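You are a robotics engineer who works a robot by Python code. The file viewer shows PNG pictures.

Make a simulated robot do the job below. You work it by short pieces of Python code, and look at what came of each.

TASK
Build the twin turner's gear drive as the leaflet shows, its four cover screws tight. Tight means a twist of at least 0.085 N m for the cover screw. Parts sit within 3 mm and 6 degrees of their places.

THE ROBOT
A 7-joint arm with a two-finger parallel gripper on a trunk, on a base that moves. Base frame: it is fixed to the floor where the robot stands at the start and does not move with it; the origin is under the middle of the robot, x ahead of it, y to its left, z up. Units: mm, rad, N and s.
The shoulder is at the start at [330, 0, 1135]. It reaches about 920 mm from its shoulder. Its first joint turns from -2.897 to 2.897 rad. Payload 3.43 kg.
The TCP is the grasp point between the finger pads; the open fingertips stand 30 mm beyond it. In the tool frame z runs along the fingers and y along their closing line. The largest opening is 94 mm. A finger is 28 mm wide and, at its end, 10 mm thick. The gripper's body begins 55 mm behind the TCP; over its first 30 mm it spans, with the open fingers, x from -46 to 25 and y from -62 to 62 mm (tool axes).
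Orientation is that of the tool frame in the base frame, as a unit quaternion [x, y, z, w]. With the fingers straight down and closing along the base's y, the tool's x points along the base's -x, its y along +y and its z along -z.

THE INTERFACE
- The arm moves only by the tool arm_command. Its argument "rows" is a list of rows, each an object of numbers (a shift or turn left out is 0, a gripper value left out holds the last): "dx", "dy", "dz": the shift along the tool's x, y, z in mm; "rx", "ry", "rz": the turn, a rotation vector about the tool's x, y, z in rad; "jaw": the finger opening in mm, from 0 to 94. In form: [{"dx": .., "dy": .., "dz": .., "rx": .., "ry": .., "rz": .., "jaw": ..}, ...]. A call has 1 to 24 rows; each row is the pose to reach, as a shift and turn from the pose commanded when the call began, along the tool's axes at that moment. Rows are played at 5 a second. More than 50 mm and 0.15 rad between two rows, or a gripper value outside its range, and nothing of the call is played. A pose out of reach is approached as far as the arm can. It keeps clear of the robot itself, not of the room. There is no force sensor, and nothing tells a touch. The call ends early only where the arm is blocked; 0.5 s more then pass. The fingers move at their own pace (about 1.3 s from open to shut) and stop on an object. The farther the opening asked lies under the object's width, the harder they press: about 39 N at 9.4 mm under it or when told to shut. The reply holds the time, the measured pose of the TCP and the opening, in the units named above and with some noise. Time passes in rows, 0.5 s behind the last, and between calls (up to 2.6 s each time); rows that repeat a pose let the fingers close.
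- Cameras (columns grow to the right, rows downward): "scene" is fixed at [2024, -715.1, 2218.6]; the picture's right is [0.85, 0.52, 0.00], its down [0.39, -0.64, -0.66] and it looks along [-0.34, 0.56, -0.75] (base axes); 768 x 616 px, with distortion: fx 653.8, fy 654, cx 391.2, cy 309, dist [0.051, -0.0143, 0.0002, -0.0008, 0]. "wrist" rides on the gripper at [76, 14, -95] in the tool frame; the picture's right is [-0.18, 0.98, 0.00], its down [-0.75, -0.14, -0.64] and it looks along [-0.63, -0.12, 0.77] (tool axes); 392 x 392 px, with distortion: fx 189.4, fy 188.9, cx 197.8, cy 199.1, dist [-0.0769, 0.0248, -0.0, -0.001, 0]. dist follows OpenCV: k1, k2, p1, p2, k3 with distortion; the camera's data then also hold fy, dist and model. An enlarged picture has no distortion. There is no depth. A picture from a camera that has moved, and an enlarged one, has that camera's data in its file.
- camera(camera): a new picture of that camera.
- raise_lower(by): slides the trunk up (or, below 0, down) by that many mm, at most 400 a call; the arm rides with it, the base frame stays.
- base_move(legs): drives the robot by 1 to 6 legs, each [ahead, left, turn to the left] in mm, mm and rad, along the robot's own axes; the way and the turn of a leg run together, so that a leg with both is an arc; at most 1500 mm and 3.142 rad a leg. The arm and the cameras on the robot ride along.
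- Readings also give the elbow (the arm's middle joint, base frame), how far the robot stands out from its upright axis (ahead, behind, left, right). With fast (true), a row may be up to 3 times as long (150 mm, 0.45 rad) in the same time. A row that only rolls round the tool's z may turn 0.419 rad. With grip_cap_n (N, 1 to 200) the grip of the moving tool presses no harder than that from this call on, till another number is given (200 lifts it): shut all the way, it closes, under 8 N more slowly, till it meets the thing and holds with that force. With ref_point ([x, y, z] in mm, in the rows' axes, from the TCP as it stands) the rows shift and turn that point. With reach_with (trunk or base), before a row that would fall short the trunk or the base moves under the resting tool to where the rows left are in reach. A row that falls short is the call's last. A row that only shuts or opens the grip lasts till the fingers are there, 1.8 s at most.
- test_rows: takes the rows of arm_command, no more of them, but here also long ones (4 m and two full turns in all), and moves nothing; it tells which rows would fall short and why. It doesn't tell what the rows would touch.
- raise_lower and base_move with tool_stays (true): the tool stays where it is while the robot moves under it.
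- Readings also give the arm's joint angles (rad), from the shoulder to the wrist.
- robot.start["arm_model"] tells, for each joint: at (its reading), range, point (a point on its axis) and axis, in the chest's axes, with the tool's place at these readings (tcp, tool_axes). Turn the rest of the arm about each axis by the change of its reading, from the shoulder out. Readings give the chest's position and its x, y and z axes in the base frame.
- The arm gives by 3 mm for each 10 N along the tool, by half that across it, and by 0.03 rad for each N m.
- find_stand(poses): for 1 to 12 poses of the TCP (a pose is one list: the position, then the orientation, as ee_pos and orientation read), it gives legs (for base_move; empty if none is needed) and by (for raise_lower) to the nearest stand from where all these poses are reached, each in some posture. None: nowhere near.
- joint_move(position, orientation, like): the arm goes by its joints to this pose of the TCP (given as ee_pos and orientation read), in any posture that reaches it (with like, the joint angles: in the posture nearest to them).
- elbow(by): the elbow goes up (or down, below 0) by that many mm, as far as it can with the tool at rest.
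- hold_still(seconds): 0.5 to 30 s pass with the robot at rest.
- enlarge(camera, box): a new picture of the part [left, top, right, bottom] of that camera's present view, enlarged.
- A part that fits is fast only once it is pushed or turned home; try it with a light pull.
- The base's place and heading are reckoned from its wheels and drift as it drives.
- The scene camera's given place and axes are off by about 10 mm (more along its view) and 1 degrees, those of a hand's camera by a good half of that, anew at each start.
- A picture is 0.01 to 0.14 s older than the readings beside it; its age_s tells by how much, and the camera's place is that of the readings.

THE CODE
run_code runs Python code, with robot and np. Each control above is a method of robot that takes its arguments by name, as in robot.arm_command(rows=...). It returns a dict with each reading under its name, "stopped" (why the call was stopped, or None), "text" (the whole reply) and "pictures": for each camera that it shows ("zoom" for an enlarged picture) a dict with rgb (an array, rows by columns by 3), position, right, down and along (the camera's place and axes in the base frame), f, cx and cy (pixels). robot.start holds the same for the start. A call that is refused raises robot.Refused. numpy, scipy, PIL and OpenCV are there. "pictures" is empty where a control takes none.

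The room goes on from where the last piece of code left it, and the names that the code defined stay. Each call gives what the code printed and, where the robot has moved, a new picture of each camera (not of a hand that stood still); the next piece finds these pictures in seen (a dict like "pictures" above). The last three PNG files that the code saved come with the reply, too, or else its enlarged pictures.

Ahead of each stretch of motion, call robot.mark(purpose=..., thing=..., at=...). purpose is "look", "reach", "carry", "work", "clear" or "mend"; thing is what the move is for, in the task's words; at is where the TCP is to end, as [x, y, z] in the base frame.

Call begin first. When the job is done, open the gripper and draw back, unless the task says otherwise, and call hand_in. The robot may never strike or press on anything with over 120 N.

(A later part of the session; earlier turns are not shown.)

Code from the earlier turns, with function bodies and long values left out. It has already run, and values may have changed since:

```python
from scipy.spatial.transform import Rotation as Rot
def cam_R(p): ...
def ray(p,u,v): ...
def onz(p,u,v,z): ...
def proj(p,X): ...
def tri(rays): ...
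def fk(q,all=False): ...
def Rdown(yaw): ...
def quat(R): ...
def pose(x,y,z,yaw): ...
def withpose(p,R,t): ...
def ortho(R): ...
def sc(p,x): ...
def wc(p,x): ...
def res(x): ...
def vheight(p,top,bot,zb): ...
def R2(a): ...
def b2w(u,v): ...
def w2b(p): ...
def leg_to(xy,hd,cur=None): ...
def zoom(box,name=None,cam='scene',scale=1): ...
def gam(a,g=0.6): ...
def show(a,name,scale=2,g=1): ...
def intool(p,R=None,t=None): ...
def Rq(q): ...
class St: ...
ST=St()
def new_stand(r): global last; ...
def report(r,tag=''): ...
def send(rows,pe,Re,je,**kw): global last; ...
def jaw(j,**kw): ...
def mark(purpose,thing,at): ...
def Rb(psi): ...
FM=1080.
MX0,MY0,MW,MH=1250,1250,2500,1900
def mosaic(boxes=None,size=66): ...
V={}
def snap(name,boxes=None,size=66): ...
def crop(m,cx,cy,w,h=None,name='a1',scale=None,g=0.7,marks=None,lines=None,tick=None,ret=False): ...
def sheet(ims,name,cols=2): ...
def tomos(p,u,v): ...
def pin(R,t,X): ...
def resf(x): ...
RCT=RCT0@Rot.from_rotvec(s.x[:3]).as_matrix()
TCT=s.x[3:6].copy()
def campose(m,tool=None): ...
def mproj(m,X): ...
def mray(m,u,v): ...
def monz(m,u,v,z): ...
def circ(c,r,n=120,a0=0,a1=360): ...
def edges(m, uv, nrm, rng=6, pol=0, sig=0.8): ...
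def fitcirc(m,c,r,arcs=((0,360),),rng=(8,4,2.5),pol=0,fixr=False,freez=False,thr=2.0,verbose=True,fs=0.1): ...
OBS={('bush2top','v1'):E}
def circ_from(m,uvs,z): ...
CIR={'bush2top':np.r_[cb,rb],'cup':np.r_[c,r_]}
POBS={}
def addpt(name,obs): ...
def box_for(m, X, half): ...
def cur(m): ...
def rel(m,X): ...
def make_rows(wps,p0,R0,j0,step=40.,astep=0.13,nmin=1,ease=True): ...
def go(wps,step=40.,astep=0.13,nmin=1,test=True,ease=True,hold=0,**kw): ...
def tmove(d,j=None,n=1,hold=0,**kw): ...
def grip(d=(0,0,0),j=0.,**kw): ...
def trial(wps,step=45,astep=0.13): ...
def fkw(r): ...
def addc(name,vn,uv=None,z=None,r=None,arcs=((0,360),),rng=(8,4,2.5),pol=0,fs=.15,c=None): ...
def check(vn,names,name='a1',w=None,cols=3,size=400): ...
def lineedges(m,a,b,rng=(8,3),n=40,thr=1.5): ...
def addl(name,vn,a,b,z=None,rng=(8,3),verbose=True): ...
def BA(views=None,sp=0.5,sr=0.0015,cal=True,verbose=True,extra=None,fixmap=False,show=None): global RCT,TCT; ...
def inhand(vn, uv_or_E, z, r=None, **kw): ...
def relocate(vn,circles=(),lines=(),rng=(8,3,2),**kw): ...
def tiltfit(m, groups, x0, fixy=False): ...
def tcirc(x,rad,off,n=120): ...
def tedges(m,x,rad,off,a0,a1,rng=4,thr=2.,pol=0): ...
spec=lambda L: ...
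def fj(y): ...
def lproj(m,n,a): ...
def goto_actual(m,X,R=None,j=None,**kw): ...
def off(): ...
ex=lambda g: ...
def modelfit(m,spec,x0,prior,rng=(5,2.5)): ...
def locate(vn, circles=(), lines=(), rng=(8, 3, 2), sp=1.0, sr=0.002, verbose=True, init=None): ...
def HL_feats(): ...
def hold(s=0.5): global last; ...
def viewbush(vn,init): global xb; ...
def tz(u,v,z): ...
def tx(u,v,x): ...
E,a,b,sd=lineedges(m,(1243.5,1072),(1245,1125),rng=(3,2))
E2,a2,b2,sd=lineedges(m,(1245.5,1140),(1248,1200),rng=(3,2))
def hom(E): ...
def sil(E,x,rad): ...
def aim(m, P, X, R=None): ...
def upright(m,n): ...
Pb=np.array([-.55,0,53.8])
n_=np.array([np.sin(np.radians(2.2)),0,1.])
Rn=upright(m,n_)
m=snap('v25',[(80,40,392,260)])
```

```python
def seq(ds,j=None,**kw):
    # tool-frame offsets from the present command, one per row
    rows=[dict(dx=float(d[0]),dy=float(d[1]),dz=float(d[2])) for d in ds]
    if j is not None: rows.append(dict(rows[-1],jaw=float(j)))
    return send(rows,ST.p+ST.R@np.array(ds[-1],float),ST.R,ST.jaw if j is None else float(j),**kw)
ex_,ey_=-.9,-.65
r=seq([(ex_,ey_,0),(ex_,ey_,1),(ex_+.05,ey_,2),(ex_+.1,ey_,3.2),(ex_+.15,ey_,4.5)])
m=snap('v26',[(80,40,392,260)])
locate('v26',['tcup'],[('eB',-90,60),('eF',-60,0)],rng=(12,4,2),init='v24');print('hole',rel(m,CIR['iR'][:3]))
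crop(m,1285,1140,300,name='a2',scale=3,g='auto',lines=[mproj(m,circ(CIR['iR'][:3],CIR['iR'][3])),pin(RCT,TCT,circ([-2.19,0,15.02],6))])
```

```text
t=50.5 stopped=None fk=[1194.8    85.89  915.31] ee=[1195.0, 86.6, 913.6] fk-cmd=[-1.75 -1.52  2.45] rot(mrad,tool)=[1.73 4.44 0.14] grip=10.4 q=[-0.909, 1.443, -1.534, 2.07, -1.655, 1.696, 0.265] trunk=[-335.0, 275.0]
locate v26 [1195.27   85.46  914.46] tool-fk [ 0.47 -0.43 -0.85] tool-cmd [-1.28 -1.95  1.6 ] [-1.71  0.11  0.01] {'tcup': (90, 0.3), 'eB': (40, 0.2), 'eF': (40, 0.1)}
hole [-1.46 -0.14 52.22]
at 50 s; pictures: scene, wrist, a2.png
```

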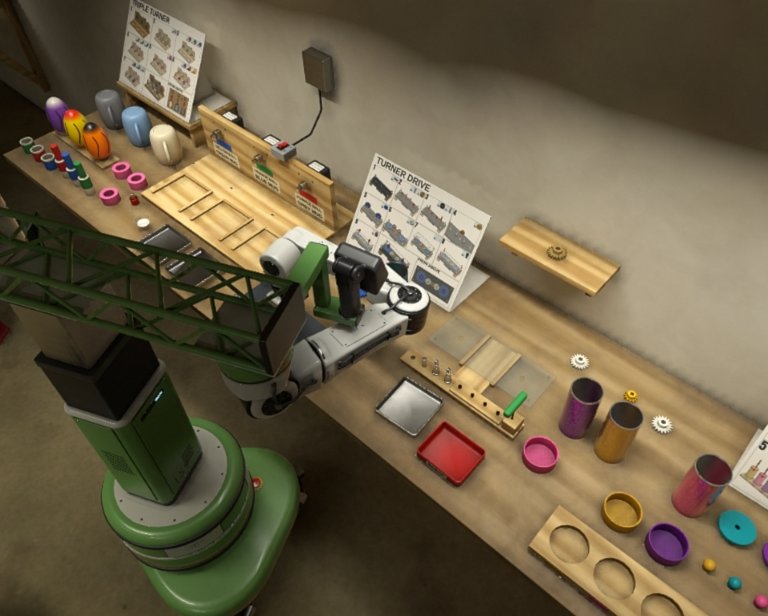

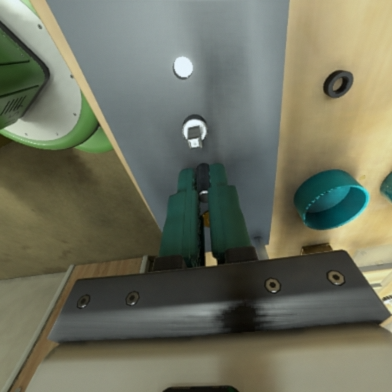

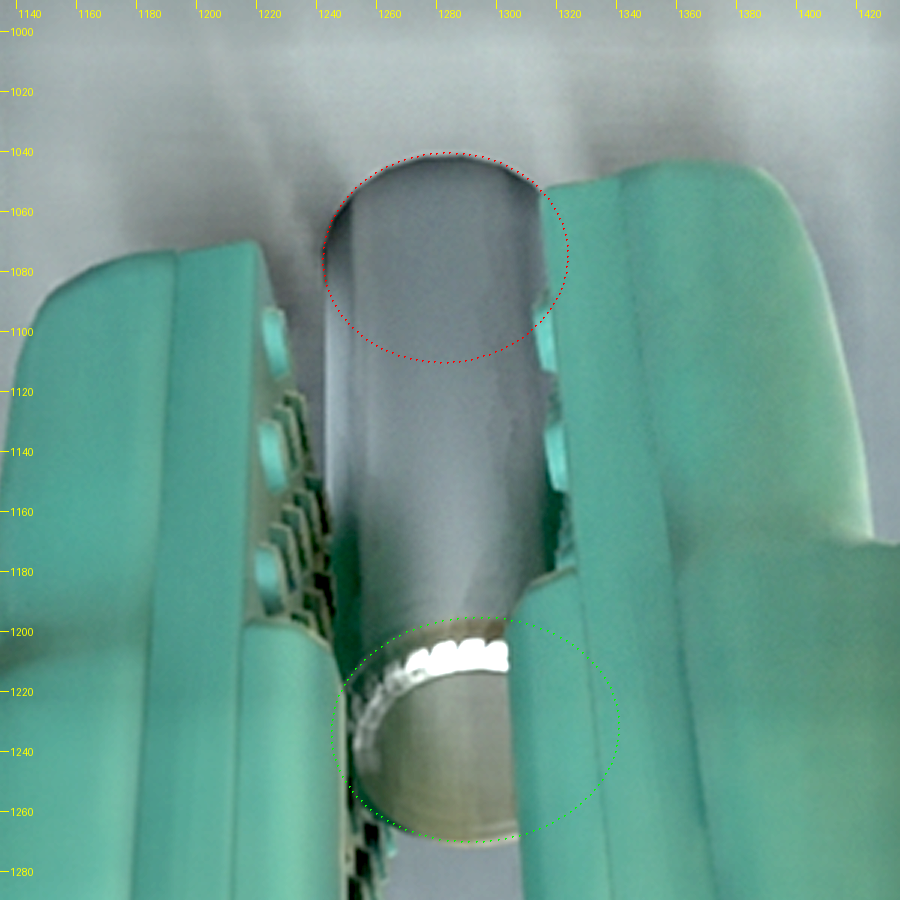

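```python
def aim2(m,P,X,R,off):
    # as aim, with a given free-state offset (command minus actual)
    p0,R0=cur(m);pc,Rc=m['cmd']
    return np.array(X)-R@np.array(P)+off,R@R0.T@Rc
Pb=np.array([-1.45,0,55.5]);n_=np.array([np.sin(np.radians(1.1)),0,1.]);Rn=upright(m,n_);of=np.array([.6,2.2,.2])
mark('work','pin (idler axle)',CIR['iR'][:3]+[0,0,43.5])
r=go([aim2(m,Pb,CIR['iR'][:3]-[0,0,d],Rn,of) for d in (5.5,13.5)],step=2.,ease=False)
m=snap('v27',[(80,40,392,260)])
locate('v27',['tcup'],[('eB',-90,60),('eF',-60,-10)],rng=(12,4,2),init='v24');print('hole',rel(m,CIR['iR'][:3]))
crop(m,1285,1140,300,name='a2',scale=3,g='auto',lines=[mproj(m,circ(CIR['iR'][:3],CIR['iR'][3])),pin(RCT,TCT,circ([-2.19,0,15.02],6))])
```

```text
t=51.9 stopped=None fk=[1195.53   84.79  908.26] ee=[1195.5, 85.0, 906.9] fk-cmd=[-1.02 -2.41  3.78] rot(mrad,tool)=[ 4.36  0.63 -1.68] grip=10.4 q=[-0.899, 1.431, -1.546, 2.079, -1.674, 1.681, 0.262] trunk=[-335.0, 275.0]
locate v27 [1196.21   85.13  907.7 ] tool-fk [ 0.69  0.34 -0.57] tool-cmd [-0.34 -2.07  3.22] [-0.07  1.45 -1.26] {'tcup': (119, 0.4), 'eB': (40, 0.2), 'eF': (40, 0.2)}
hole [-1.32 -0.12 45.42]
at 52 s; pictures: scene, wrist, a2.png
```

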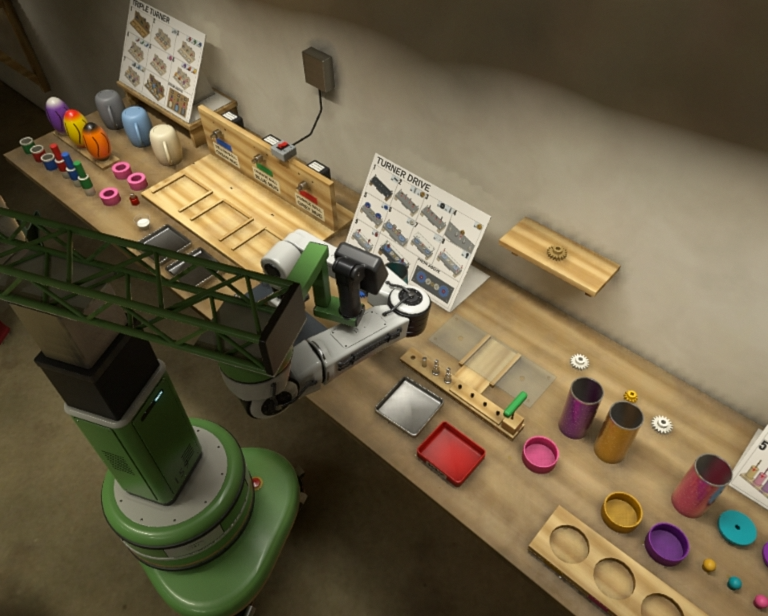

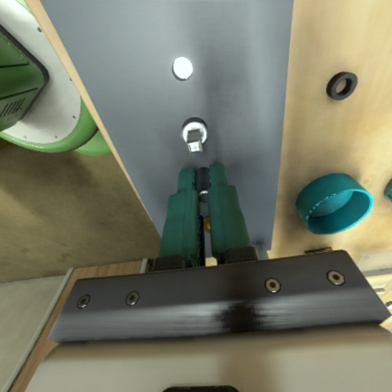

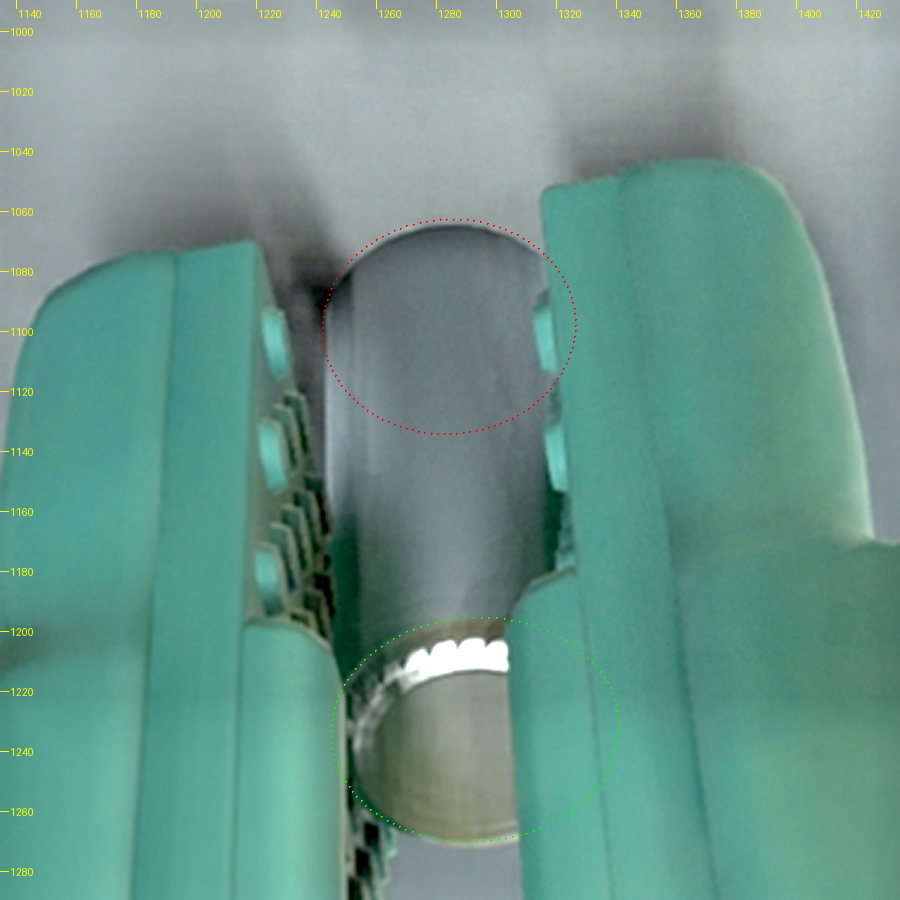

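```python
r=seq([(0,0,2),(0,0,4),(0,0,6)])
m=snap('v28',[(80,40,392,260)])
locate('v28',['tcup'],[('eB',-90,60),('eF',-60,-10)],rng=(12,4,2),init='v24');print('hole',rel(m,CIR['iR'][:3]))
crop(m,1285,1140,300,name='a2',scale=3,g='auto',lines=[mproj(m,circ(CIR['iR'][:3],CIR['iR'][3])),pin(RCT,TCT,circ([-2.19,0,15.02],6))])
```

```text
t=52.5 stopped=None fk=[1195.83   85.12  905.72] ee=[1196.4, 85.8, 904.8] fk-cmd=[-0.86 -2.07  7.24] rot(mrad,tool)=[2.9  1.18 0.24] grip=10.4 q=[-0.897, 1.428, -1.552, 2.079, -1.681, 1.677, 0.262] trunk=[-335.0, 275.0]
locate v28 [1196.58   85.53  903.05] tool-fk [ 0.75  0.42 -2.67] tool-cmd [-0.11 -1.65  4.57] [ 3.   -5.31 -1.69] {'tcup': (106, 0.9), 'eB': (40, 0.2), 'eF': (40, 4.0)}
hole [-0.92 -0.83 40.77]
at 53 s; pictures: scene, wrist, a2.png
```

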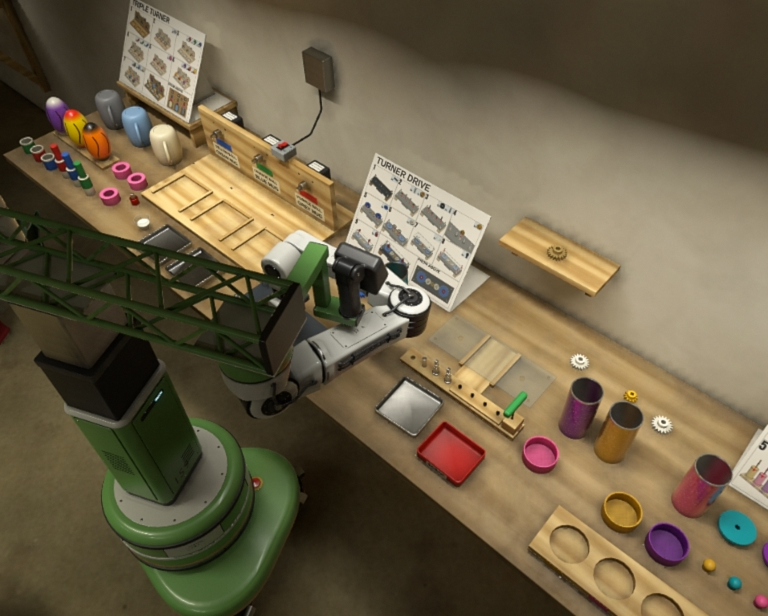

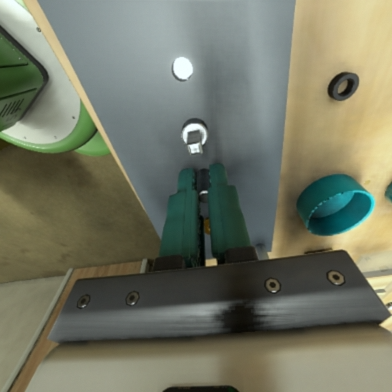

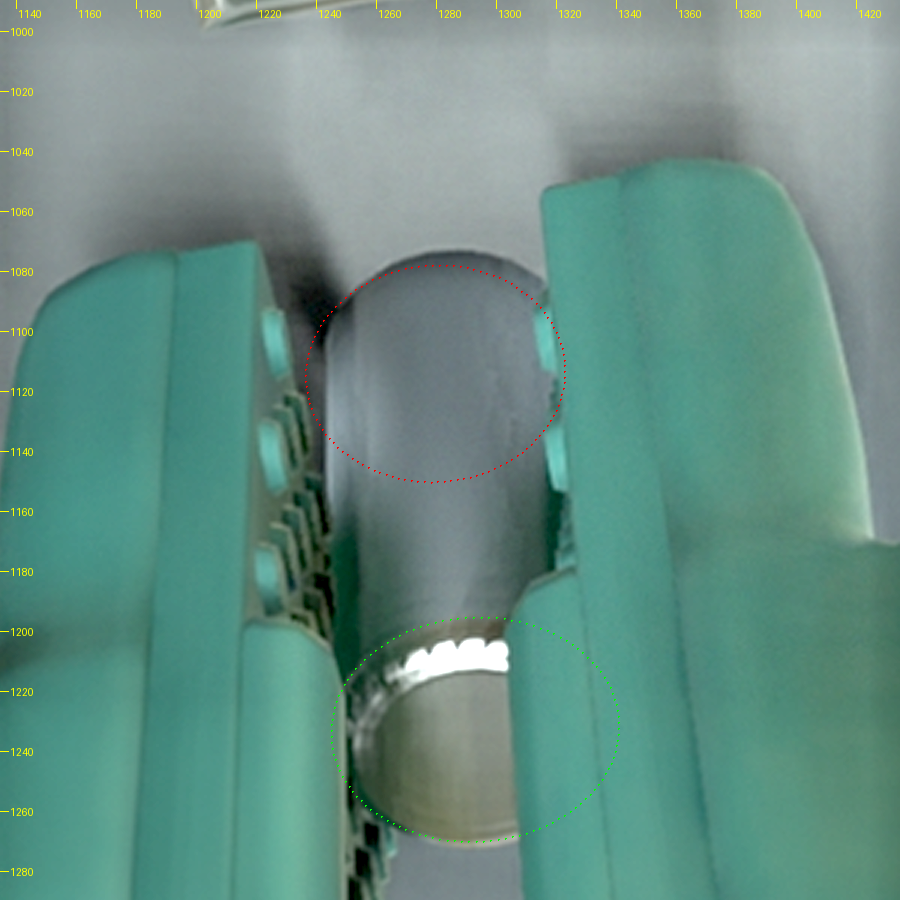

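```python
mark('clear','pin (idler axle)',ST.p+[0,0,7])
r=seq([(0,0,-7)],j=26.)
m=snap('v29',[(80,40,392,260)])
locate('v29',['tcup'],[('eB',-90,60),('eF',-100,-40)],rng=(5,3,2),init='v24')
crop(m,1285,1140,300,name='a2',scale=2.5,g='auto',lines=[mproj(m,circ(CIR['iR'][:3],CIR['iR'][3])),mproj(m,circ(CIR['iR'][:3]+[0,0,28.5],6))])
mark('reach','pin (idler axle)',pin2+[0,0,12])
o=np.array([0,1.5,1.])
r=go([(ST.p+[0,0,30],None,None,25),([1260,125,945],),([1440,185,935],),(pin2+o+[-10,-2,55],Rb(0)),(pin2+o+[0,0,40],None,None,15)],step=45)
m=snap('v30',[(120,100,290,260)]);crop(m,1285,1060,400,name='a1',scale=2,g=.6)
```

```text
t=53.5 stopped=None fk=[1195.22   85.02  906.79] ee=[1195.6, 85.7, 904.7] fk-cmd=[-1.31 -2.19  1.31] rot(mrad,tool)=[3.59 1.38 1.07] grip=26.3 q=[-0.899, 1.431, -1.55, 2.079, -1.677, 1.677, 0.265] trunk=[-335.0, 275.0]
locate v29 [1195.2    84.81  905.84] tool-fk [-0.01 -0.21 -0.94] tool-cmd [-1.32 -2.4   0.36] [-0.45  0.53  0.87] {'tcup': (91, 0.3), 'eB': (40, 0.2), 'eF': (40, 0.1)}
 t=56.3 stopped=None fk=[1534.12  192.71  887.96] ee=[1532.2, 191.5, 888.6] fk-cmd=[ 0.35 -1.59 -1.51] rot(mrad,tool)=[-2.63  3.28  1.88] grip=26.3 q=[-0.075, 1.421, -1.567, 1.834, -1.714, 1.609, -0.843] trunk=[-335.0, 275.0]
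at 56 s; pictures: scene, wrist, a2.png, a1.png
```

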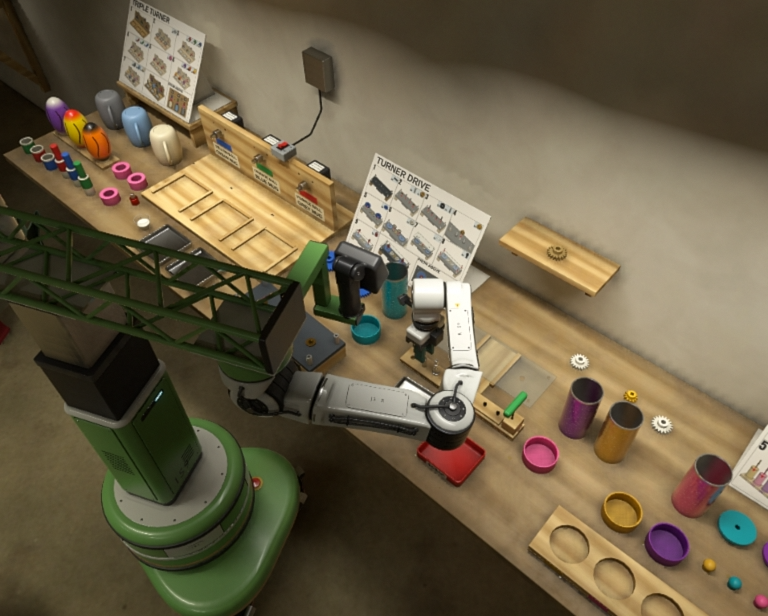

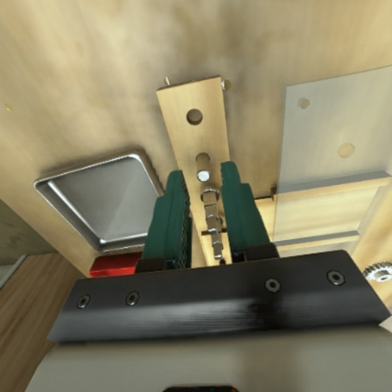

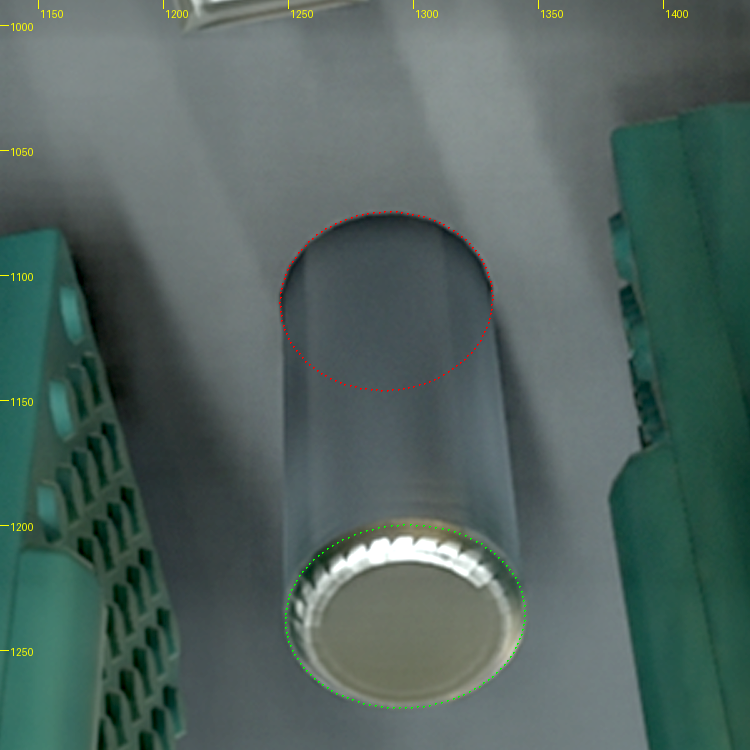

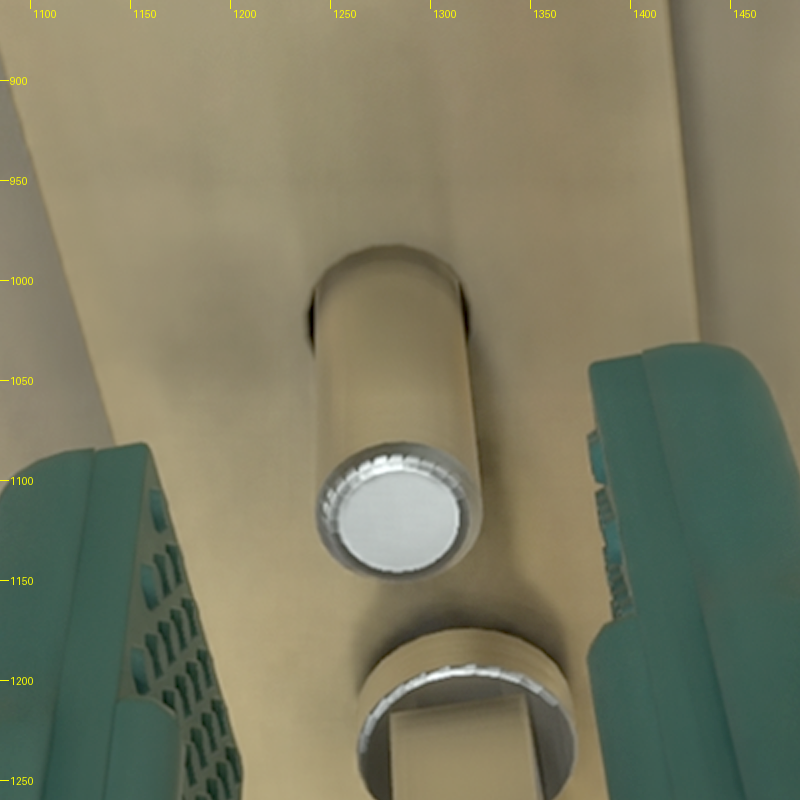

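```python
m=V['v30'];e=rel(m,monz(m,1284,1120.5,849.0));print(e)
def descend_grip(d,j=0.,**kw):
    n=max(2,int(np.ceil(abs(d[2])/14))+1);fr=np.sin(np.linspace(0,np.pi/2,n+1)[1:])
    return seq([(d[0],d[1],d[2]*f) for f in fr],j=j,**kw)
r=descend_grip(e-[0,0,13])
m=snap('v31',[(140,80,270,260)]);ims=[crop(m,1285,1160,300,scale=2.5,g=.6,ret=True)]
tg=CIR['iL'][:3]+[0,0,55.5+8];o=np.array([1.,2.2,0])
mark('carry','pin (idler axle)',CIR['iL'][:3]+[0,0,43])
r=go([(ST.p+[0,0,12],None,None,12),(ST.p+[0,0,40],None,None,25),([1460,190,938],),([1200,165,938],),(tg+o+[6,22,10],Rb(-2.4)),(tg+o,None,None,10)],step=45)
m=snap('v32',[(20,0,392,260)]);show(m['rgb'],'a1',0.45);ims+=[crop(m,1285,1130,330,scale=2.3,g=.6,ret=True)];sheet(ims,'a2')
```

```text
[-0.78 -0.24 38.96]
 t=57.9 stopped=None fk=[1534.85  193.44  861.68] ee=[1534.1, 191.5, 861.3] fk-cmd=[ 0.36 -0.48 -1.84] rot(mrad,tool)=[-1.71  1.42  0.54] grip=10.7 q=[-0.073, 1.377, -1.6, 1.819, -1.766, 1.588, -0.857] trunk=[-335.0, 275.0]
 t=61.4 stopped=None fk=[1124.52   99.81  925.99] ee=[1126.0, 99.1, 924.1] fk-cmd=[-0.97 -2.6   0.13] rot(mrad,tool)=[-2.76  3.07  1.57] grip=10.7 q=[-1.089, 1.421, -1.478, 1.911, -1.686, 1.705, 0.278] trunk=[-335.0, 275.0]
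at 61 s; pictures: scene, wrist, a1.png, a2.png
```

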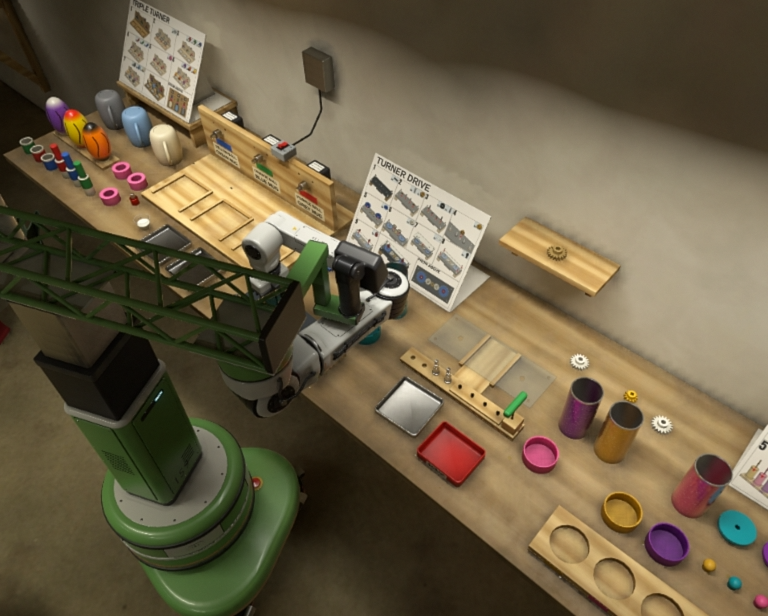

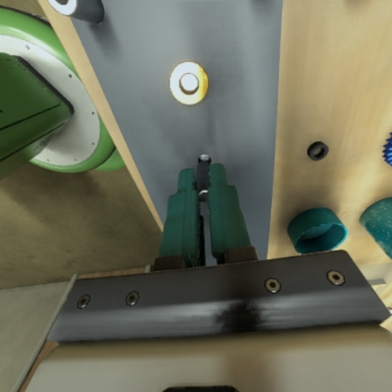

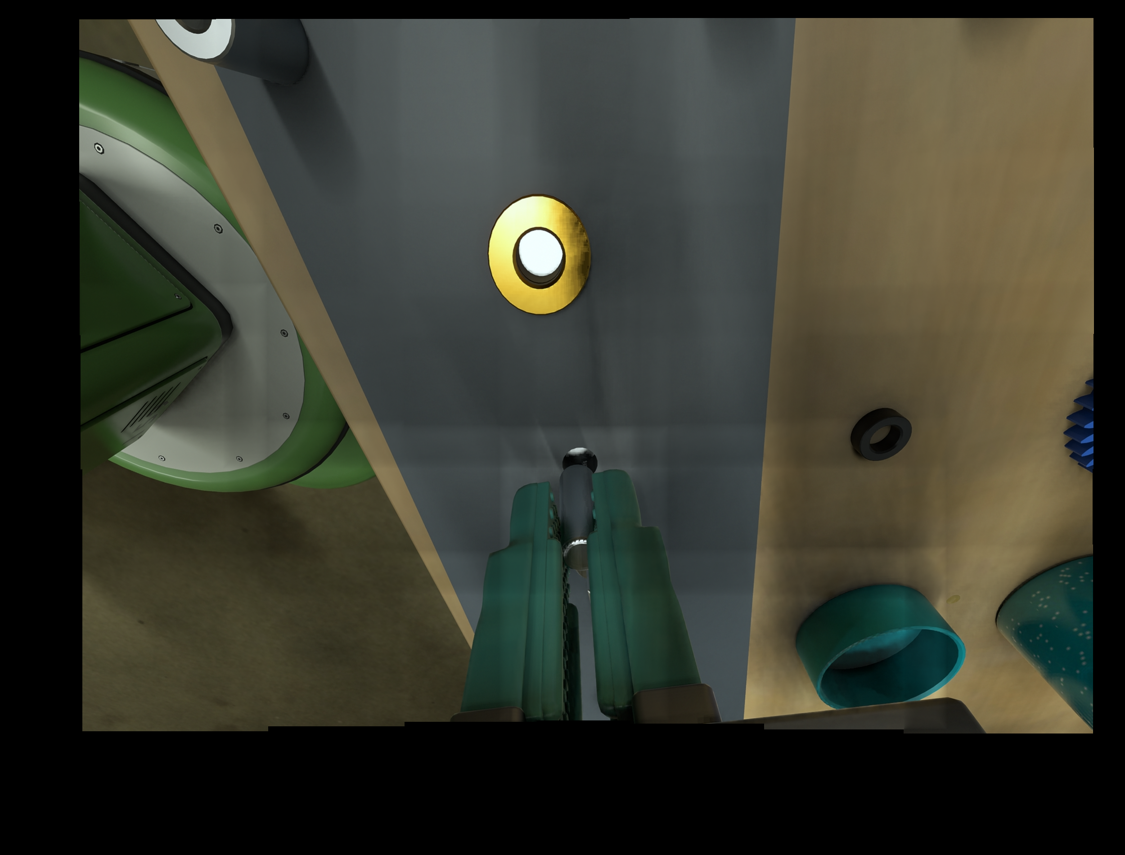

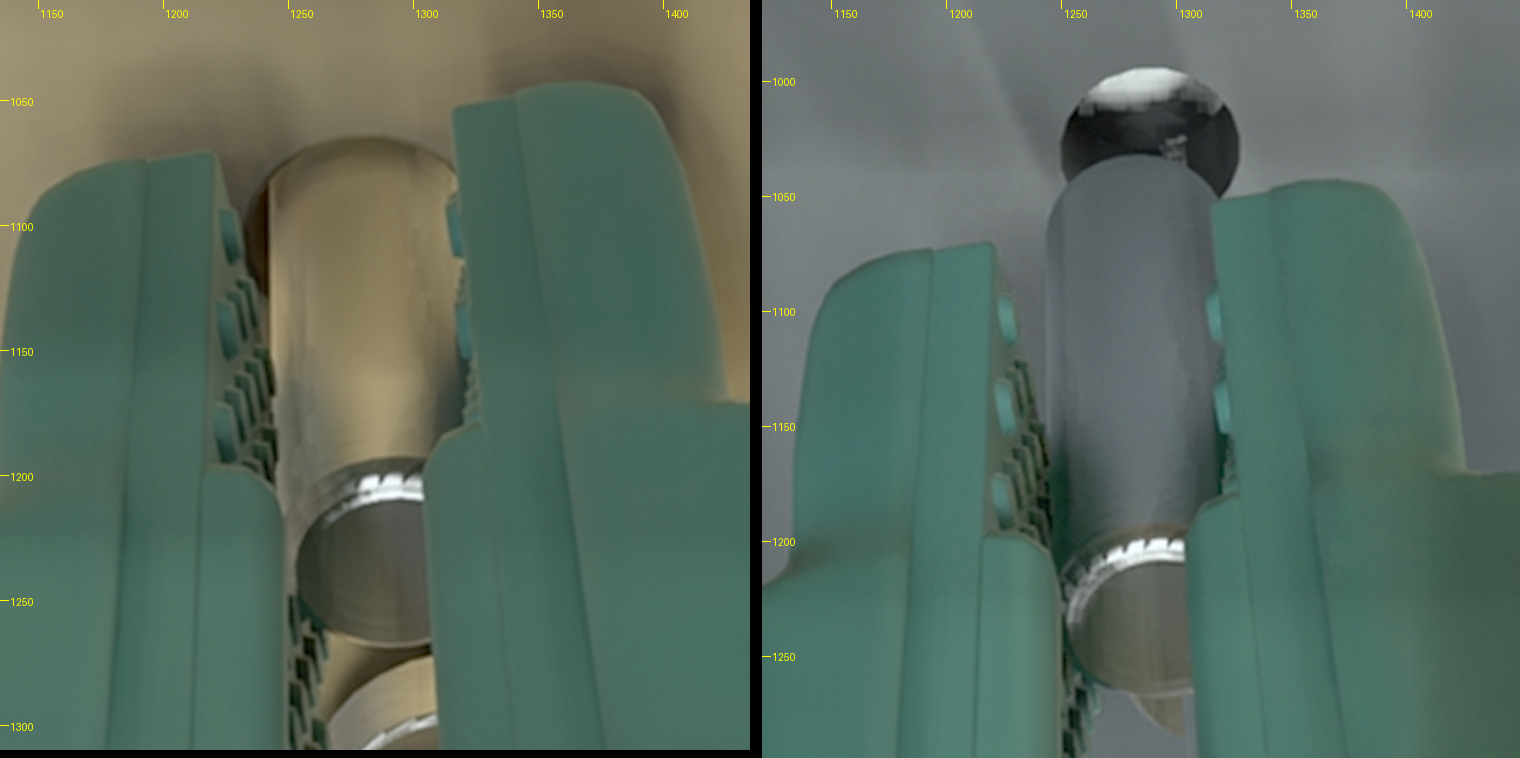

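```python
CIR['bL']=np.r_[CIR['hL'][:3]+[0,0,4],13.3]
locate('v32',[('iL',[(100,240)]),('tcup',[(110,300)])],[('eB',-150,-20),('eF',-140,-60)],rng=(8,4,2));print('hole',rel(m,CIR['iL'][:3]))
c,r_,E=fitcirc(m,CIR['bL'][:3],13.3,rng=(5,2.5));CIR['bL']=np.r_[c,r_];print(CIR['hL'])
Pb=np.array([-.65,0,54.9]);n_=np.array([np.sin(np.radians(1.)),0,1.]);Rn=upright(m,n_)
r=go([aim(m,Pb,CIR['iL'][:3]+[0,0,4],Rn)+(None,4),aim(m,Pb,CIR['iL'][:3]+[0,0,1.],Rn)+(None,1.6)],ease=False)
m=snap('v33',[(80,30,392,260)])
locate('v33',['bL',('tcup',[(130,260)])],[('eB',-150,-20),('eF',-140,-70)],rng=(6,3,2),init='v32');print('hole',rel(m,CIR['iL'][:3]))
crop(m,1285,1080,200,name='a2',scale=4,g='auto',lines=[mproj(m,circ(CIR['iL'][:3],CIR['iL'][3])),pin(RCT,TCT,circ([-.65,0,53.4],6))])
```

```text
locate v32 [1124.81   98.65  925.07] tool-fk [ 0.29 -1.16 -0.92] tool-cmd [-0.69 -3.76 -0.78] [-0.89 -1.2   0.74] {'iL': (45, 0.2), 'tcup': (56, 0.2), 'eB': (40, 0.3), 'eF': (40, 0.2)}
hole [ 0.53  1.33 62.72]
circle v32 [1062.89  113.12  866.35] d=26.36 n 106 / 106 rms 0.028
[1063.01  113.33  862.35   10.11]
 t=62.5 stopped=None fk=[1122.81  102.1   919.77] ee=[1122.9, 101.8, 918.7] fk-cmd=[-0.8  -2.21  0.75] rot(mrad,tool)=[-0.61  4.83  0.59] grip=10.7 q=[-1.1, 1.417, -1.491, 1.888, -1.688, 1.707, 0.267] trunk=[-335.0, 275.0]
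locate v33 [1122.83  101.39  919.33] tool-fk [ 0.02 -0.71 -0.43] tool-cmd [-0.78 -2.92  0.32] [-0.05  1.19 -0.54] {'bL': (113, 0.2), 'tcup': (40, 0.2), 'eB': (40, 0.2), 'eF': (40, 0.1)}
hole [-1.05 -0.67 57.01]
at 63 s; pictures: scene, wrist, a2.png
```

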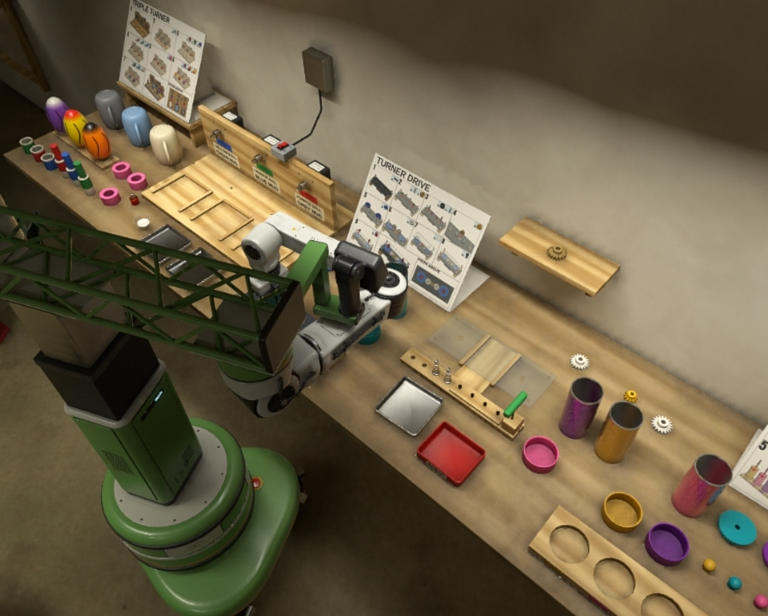

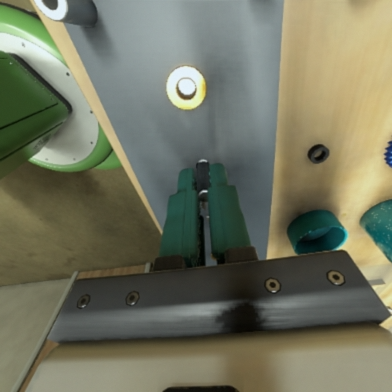

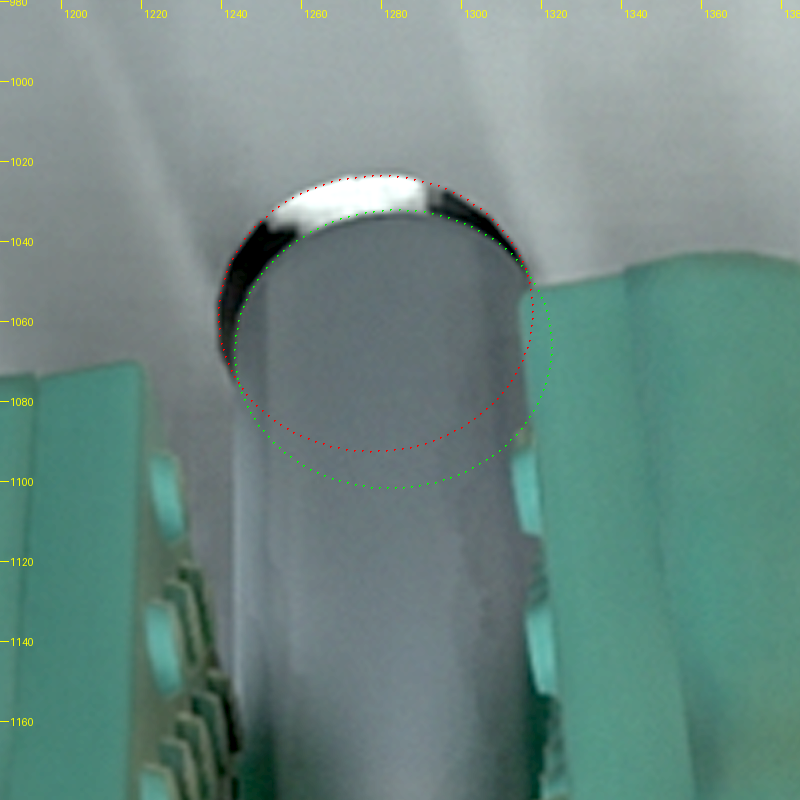

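```python
mark('work','pin (idler axle)',CIR['iL'][:3]+[0,0,43])
r=seq([(-.4,-.67,1),(-.4,-.67,2.3),(-.4,-.67,3.6),(-.35,-.67,5),(-.3,-.67,6.5)])
m=snap('v34',[(80,30,392,260)]);locate('v34',['bL',('tcup',[(130,260)])],[('eB',-150,-20),('eF',-140,-80)],rng=(6,3,2),init='v32');e=rel(m,CIR['iL'][:3]);print('hole',e)
if e[2]<53.:
    r=seq([(0.05*k,0,2.6*k) for k in range(1,7)])
    m=snap('v35',[(80,30,392,260)]);locate('v35',['bL',('tcup',[(130,260)])],[('eB',-150,-20),('eF',-140,-90)],rng=(6,3,2),init='v32');e=rel(m,CIR['iL'][:3]);print('hole',e)
crop(m,1285,1140,300,name='a2',scale=3,g='auto',lines=[mproj(m,circ(CIR['iL'][:3],CIR['iL'][3])),mproj(m,circ(CIR['iL'][:3]+[0,0,28.7],6))])
```

```text
t=63.8 stopped=None fk=[1122.7   101.89  914.9 ] ee=[1123.7, 102.6, 914.8] fk-cmd=[-1.18 -1.66  2.38] rot(mrad,tool)=[1.83 5.61 1.17] grip=10.7 q=[-1.098, 1.41, -1.499, 1.887, -1.695, 1.7, 0.265] trunk=[-335.0, 275.0]
locate v34 [1122.72  101.    914.19] tool-fk [ 0.01 -0.89 -0.71] tool-cmd [-1.16 -2.56  1.67] [ 0.11  0.55 -0.27] {'bL': (113, 0.2), 'tcup': (39, 0.2), 'eB': (40, 0.1), 'eF': (40, 0.1)}
hole [-1.16 -0.16 51.86]
 t=65.3 stopped=None fk=[1122.37  102.14  906.4 ] ee=[1123.9, 101.2, 905.7] fk-cmd=[-1.5  -1.38  9.48] rot(mrad,tool)=[4.03 2.87 1.91] grip=10.7 q=[-1.098, 1.4, -1.515, 1.88, -1.707, 1.689, 0.26] trunk=[-335.0, 275.0]
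locate v35 [1122.67  101.05  905.63] tool-fk [ 0.3  -1.08 -0.77] tool-cmd [-1.2  -2.47  8.71] [-0.01  0.81  0.56] {'bL': (114, 0.2), 'tcup': (41, 0.3), 'eB': (40, 0.2), 'eF': (40, 0.1)}
hole [-1.23 -0.14 43.31]
at 65 s; pictures: scene, wrist, a2.png
```

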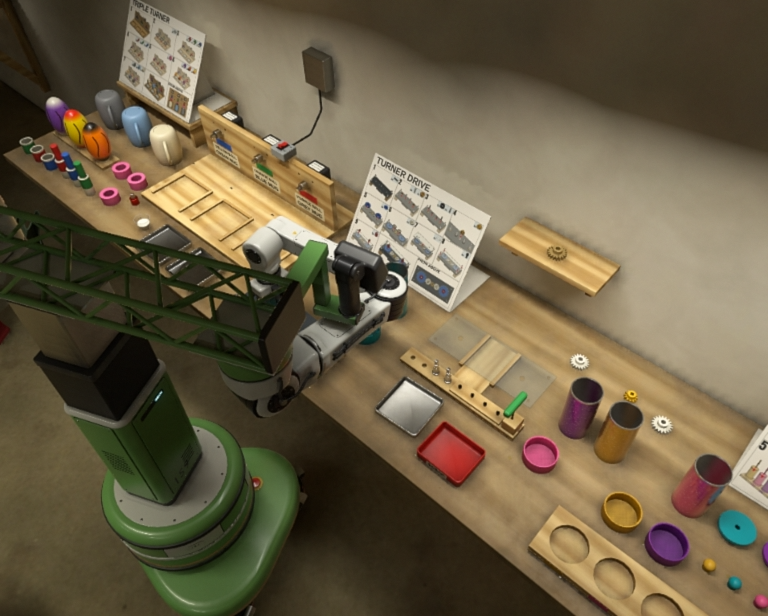

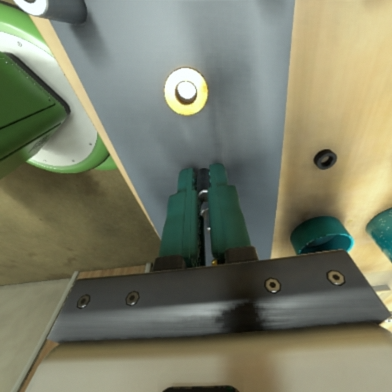

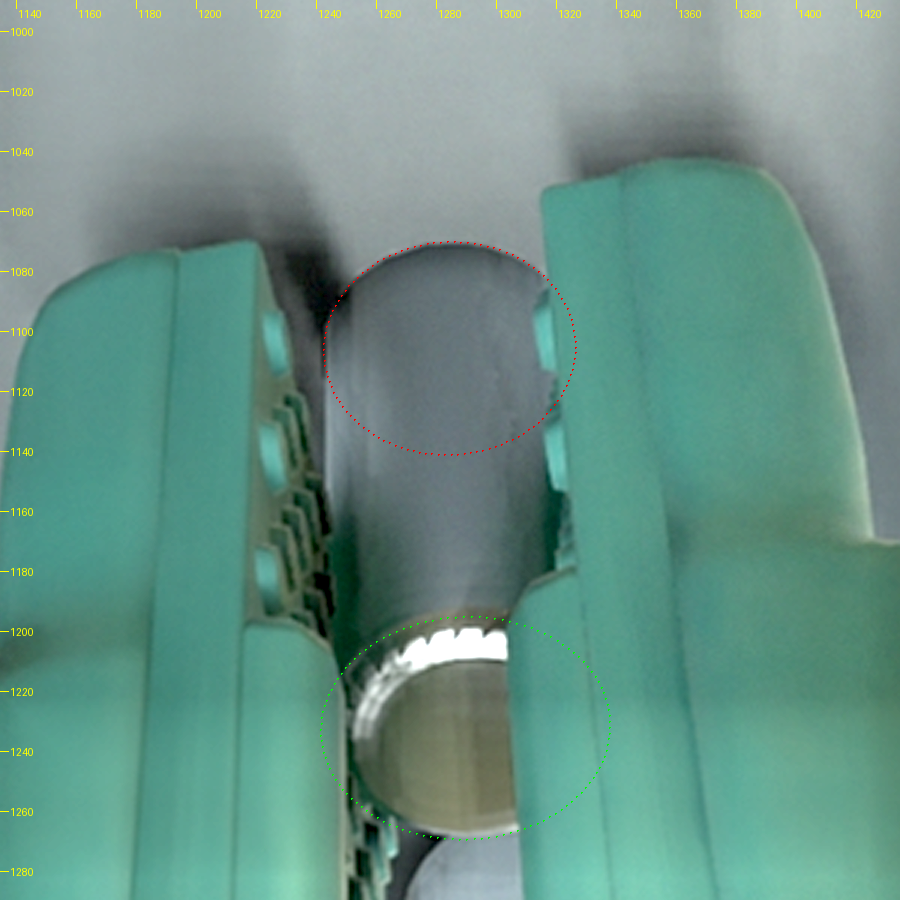

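```python
X,e=tri([mray(V['v13'],1357,1243),mray(V['v24'],2071,535),mray(V['v32'],1964,972)]);print(X,e)
for vn in ['v13','v16','v24','v32']:
    c,r_,E=fitcirc(V[vn],X,11,rng=(5,2.5),thr=1.);OBS[('sp1',vn)]=E
CIR['sp1']=np.r_[c,r_]
ims=[]
for vn in ['v13','v16','v24','v32']:
    q=mproj(V[vn],X)[0];ims.append(crop(V[vn],q[0]-8,q[1]-5,200,scale=2,g=.45,ret=True,lines=[mproj(V[vn],circ(X,11)),mproj(V[vn],circ(X,6.3)),mproj(V[vn],circ([X[0],X[1],800.5],11))]))
sheet(ims,'a1',4)
```

```text
[1193.81  223.88  810.13] [np.float64(0.1676051596387546), np.float64(1.074825312250616), np.float64(0.9384047346447392)]
circle v13 [1193.63  224.01  810.13] d=21.85 n 89 / 112 rms 0.046
circle v16 [1193.66  223.68  810.13] d=21.20 n 82 / 95 rms 0.088
circle v24 [1194.42  223.86  810.13] d=21.40 n 110 / 113 rms 0.085
circle v32 [1194.    223.53  810.13] d=21.96 n 78 / 80 rms 0.025
at 65 s; pictures: a1.png
```

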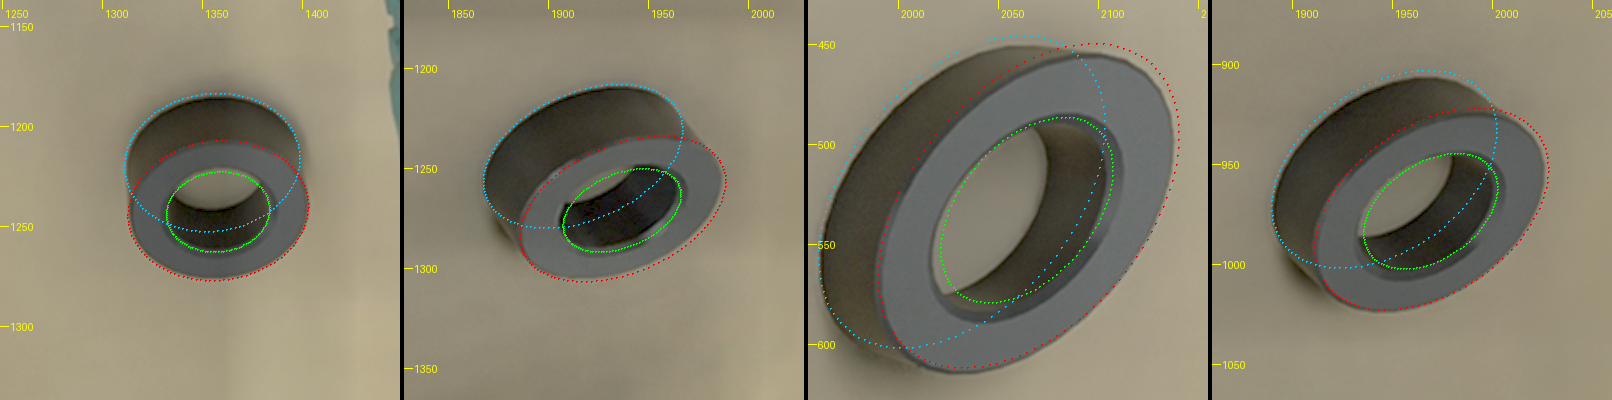

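```python
for k in [k for k in OBS if k[0]=='sp1']: del OBS[k]
sp1=np.array([1193.8,223.7,810.3])
mark('clear','pin (idler axle)',ST.p+[0,0,8.5])
r=seq([(0,0,-8.5)],j=36.)
mark('reach','spacer (black)',sp1+[0,0,22])
o=np.array([1.2,2.,1.])
r=go([(ST.p+[0,2,26],None,None,20),([1150,160,935],Rb(-2.4)),([1185,215,905],),(sp1+o+[0,0,48],None,None,22)],step=40)
m=snap('v36',[(120,100,290,260)]);c,r_,E=fitcirc(m,sp1,10.9,arcs=[(-100,100)],rng=(14,5,2.5),thr=1.);e=rel(m,c);print(e)
crop(m,1285,1100,400,name='a1',scale=2,g=.5,lines=[E,mproj(m,circ(c,r_)),mproj(m,circ(c,6.9))])
```

```text
t=66.4 stopped=None fk=[1123.97  102.91  905.63] ee=[1123.7, 103.0, 903.7] fk-cmd=[ 0.25 -0.67  0.21] rot(mrad,tool)=[5.42 0.46 2.27] grip=36.3 q=[-1.094, 1.401, -1.517, 1.881, -1.705, 1.689, 0.258] trunk=[-335.0, 275.0]
 t=68.6 stopped=None fk=[1193.63  225.5   858.2 ] ee=[1194.3, 225.1, 857.5] fk-cmd=[-1.37 -0.2  -1.1 ] rot(mrad,tool)=[ 3.62 -1.74  1.03] grip=36.3 q=[-0.916, 1.361, -1.564, 1.621, -1.777, 1.59, -0.173] trunk=[-335.0, 275.0]
circle v36 [1194.47  223.73  810.3 ] d=21.96 n 63 / 63 rms 0.018
[-1.1  -1.38 47.91]
at 69 s; pictures: scene, wrist, a1.png
```

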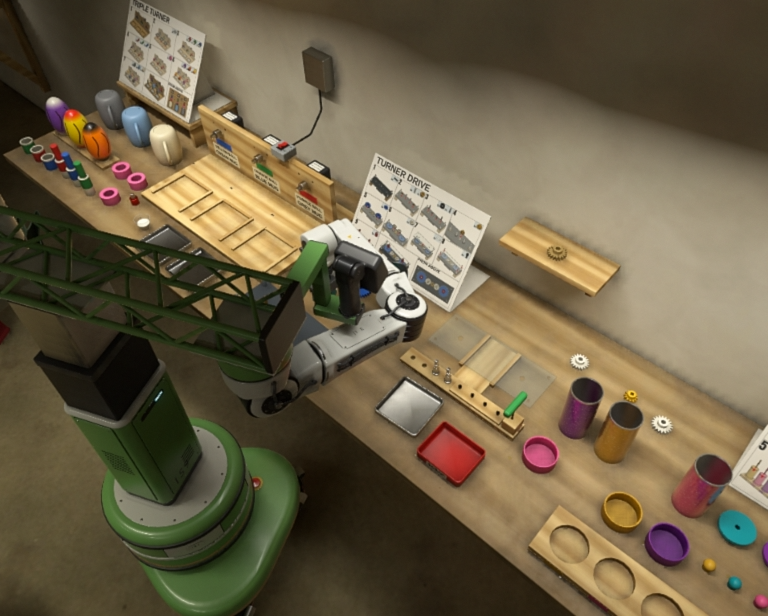

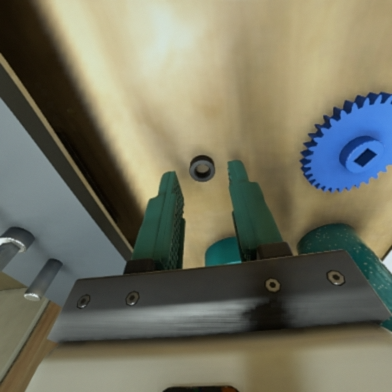

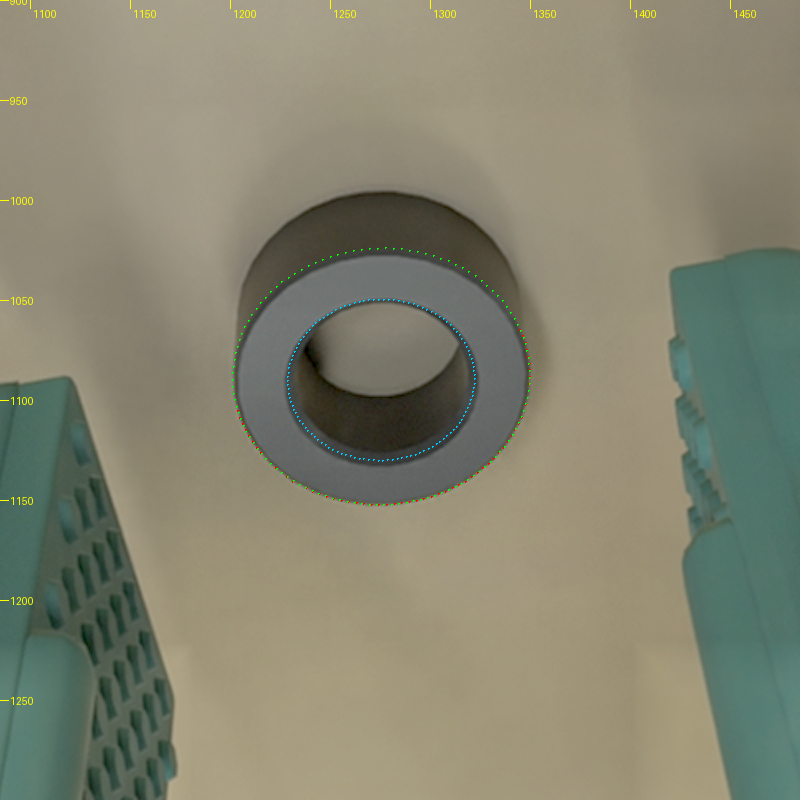

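```python
r=descend_grip(e-[.2,0,22.6])
m=snap('v37',[(140,130,270,260)]);zs_=cur(m)[0][2]-810.3;print(zs_)
pinL=CIR['iL'][:3]+[0,0,30.2];pinR=CIR['iR'][:3]+[0,0,30.2]
tg=pinL+[0,0,32.3+5];o=np.array([.6,2.6,0])
mark('carry','spacer (black)',CIR['iL'][:3]+[0,0,35])
r=go([(ST.p+[-3,-3,45],None,None,25),([1165,185,925],),(tg+o+[8,22,8],),(tg+o,None,None,10)],step=40)
m=snap('v38',[(20,0,392,260)]);show(m['rgb'],'a1',0.45);crop(m,1285,1130,330,name='a2',scale=2.6,g=.5)
```

```text
t=70.3 stopped=None fk=[1195.09  223.48  833.2 ] ee=[1195.8, 223.5, 833.1] fk-cmd=[-0.9  -0.6  -0.79] rot(mrad,tool)=[ 3.43 -3.14 -0.9 ] grip=20.8 q=[-0.911, 1.33, -1.599, 1.613, -1.81, 1.557, -0.18] trunk=[-335.0, 275.0]
22.904135427267647
 t=72.5 stopped=None fk=[1122.7   101.39  930.16] ee=[1122.8, 99.9, 929.2] fk-cmd=[-2.4  -1.42  0.31] rot(mrad,tool)=[ 2.64 -2.49  0.07] grip=20.8 q=[-1.098, 1.412, -1.459, 1.897, -1.684, 1.728, 0.269] trunk=[-335.0, 275.0]
at 73 s; pictures: scene, wrist, a1.png, a2.png
```

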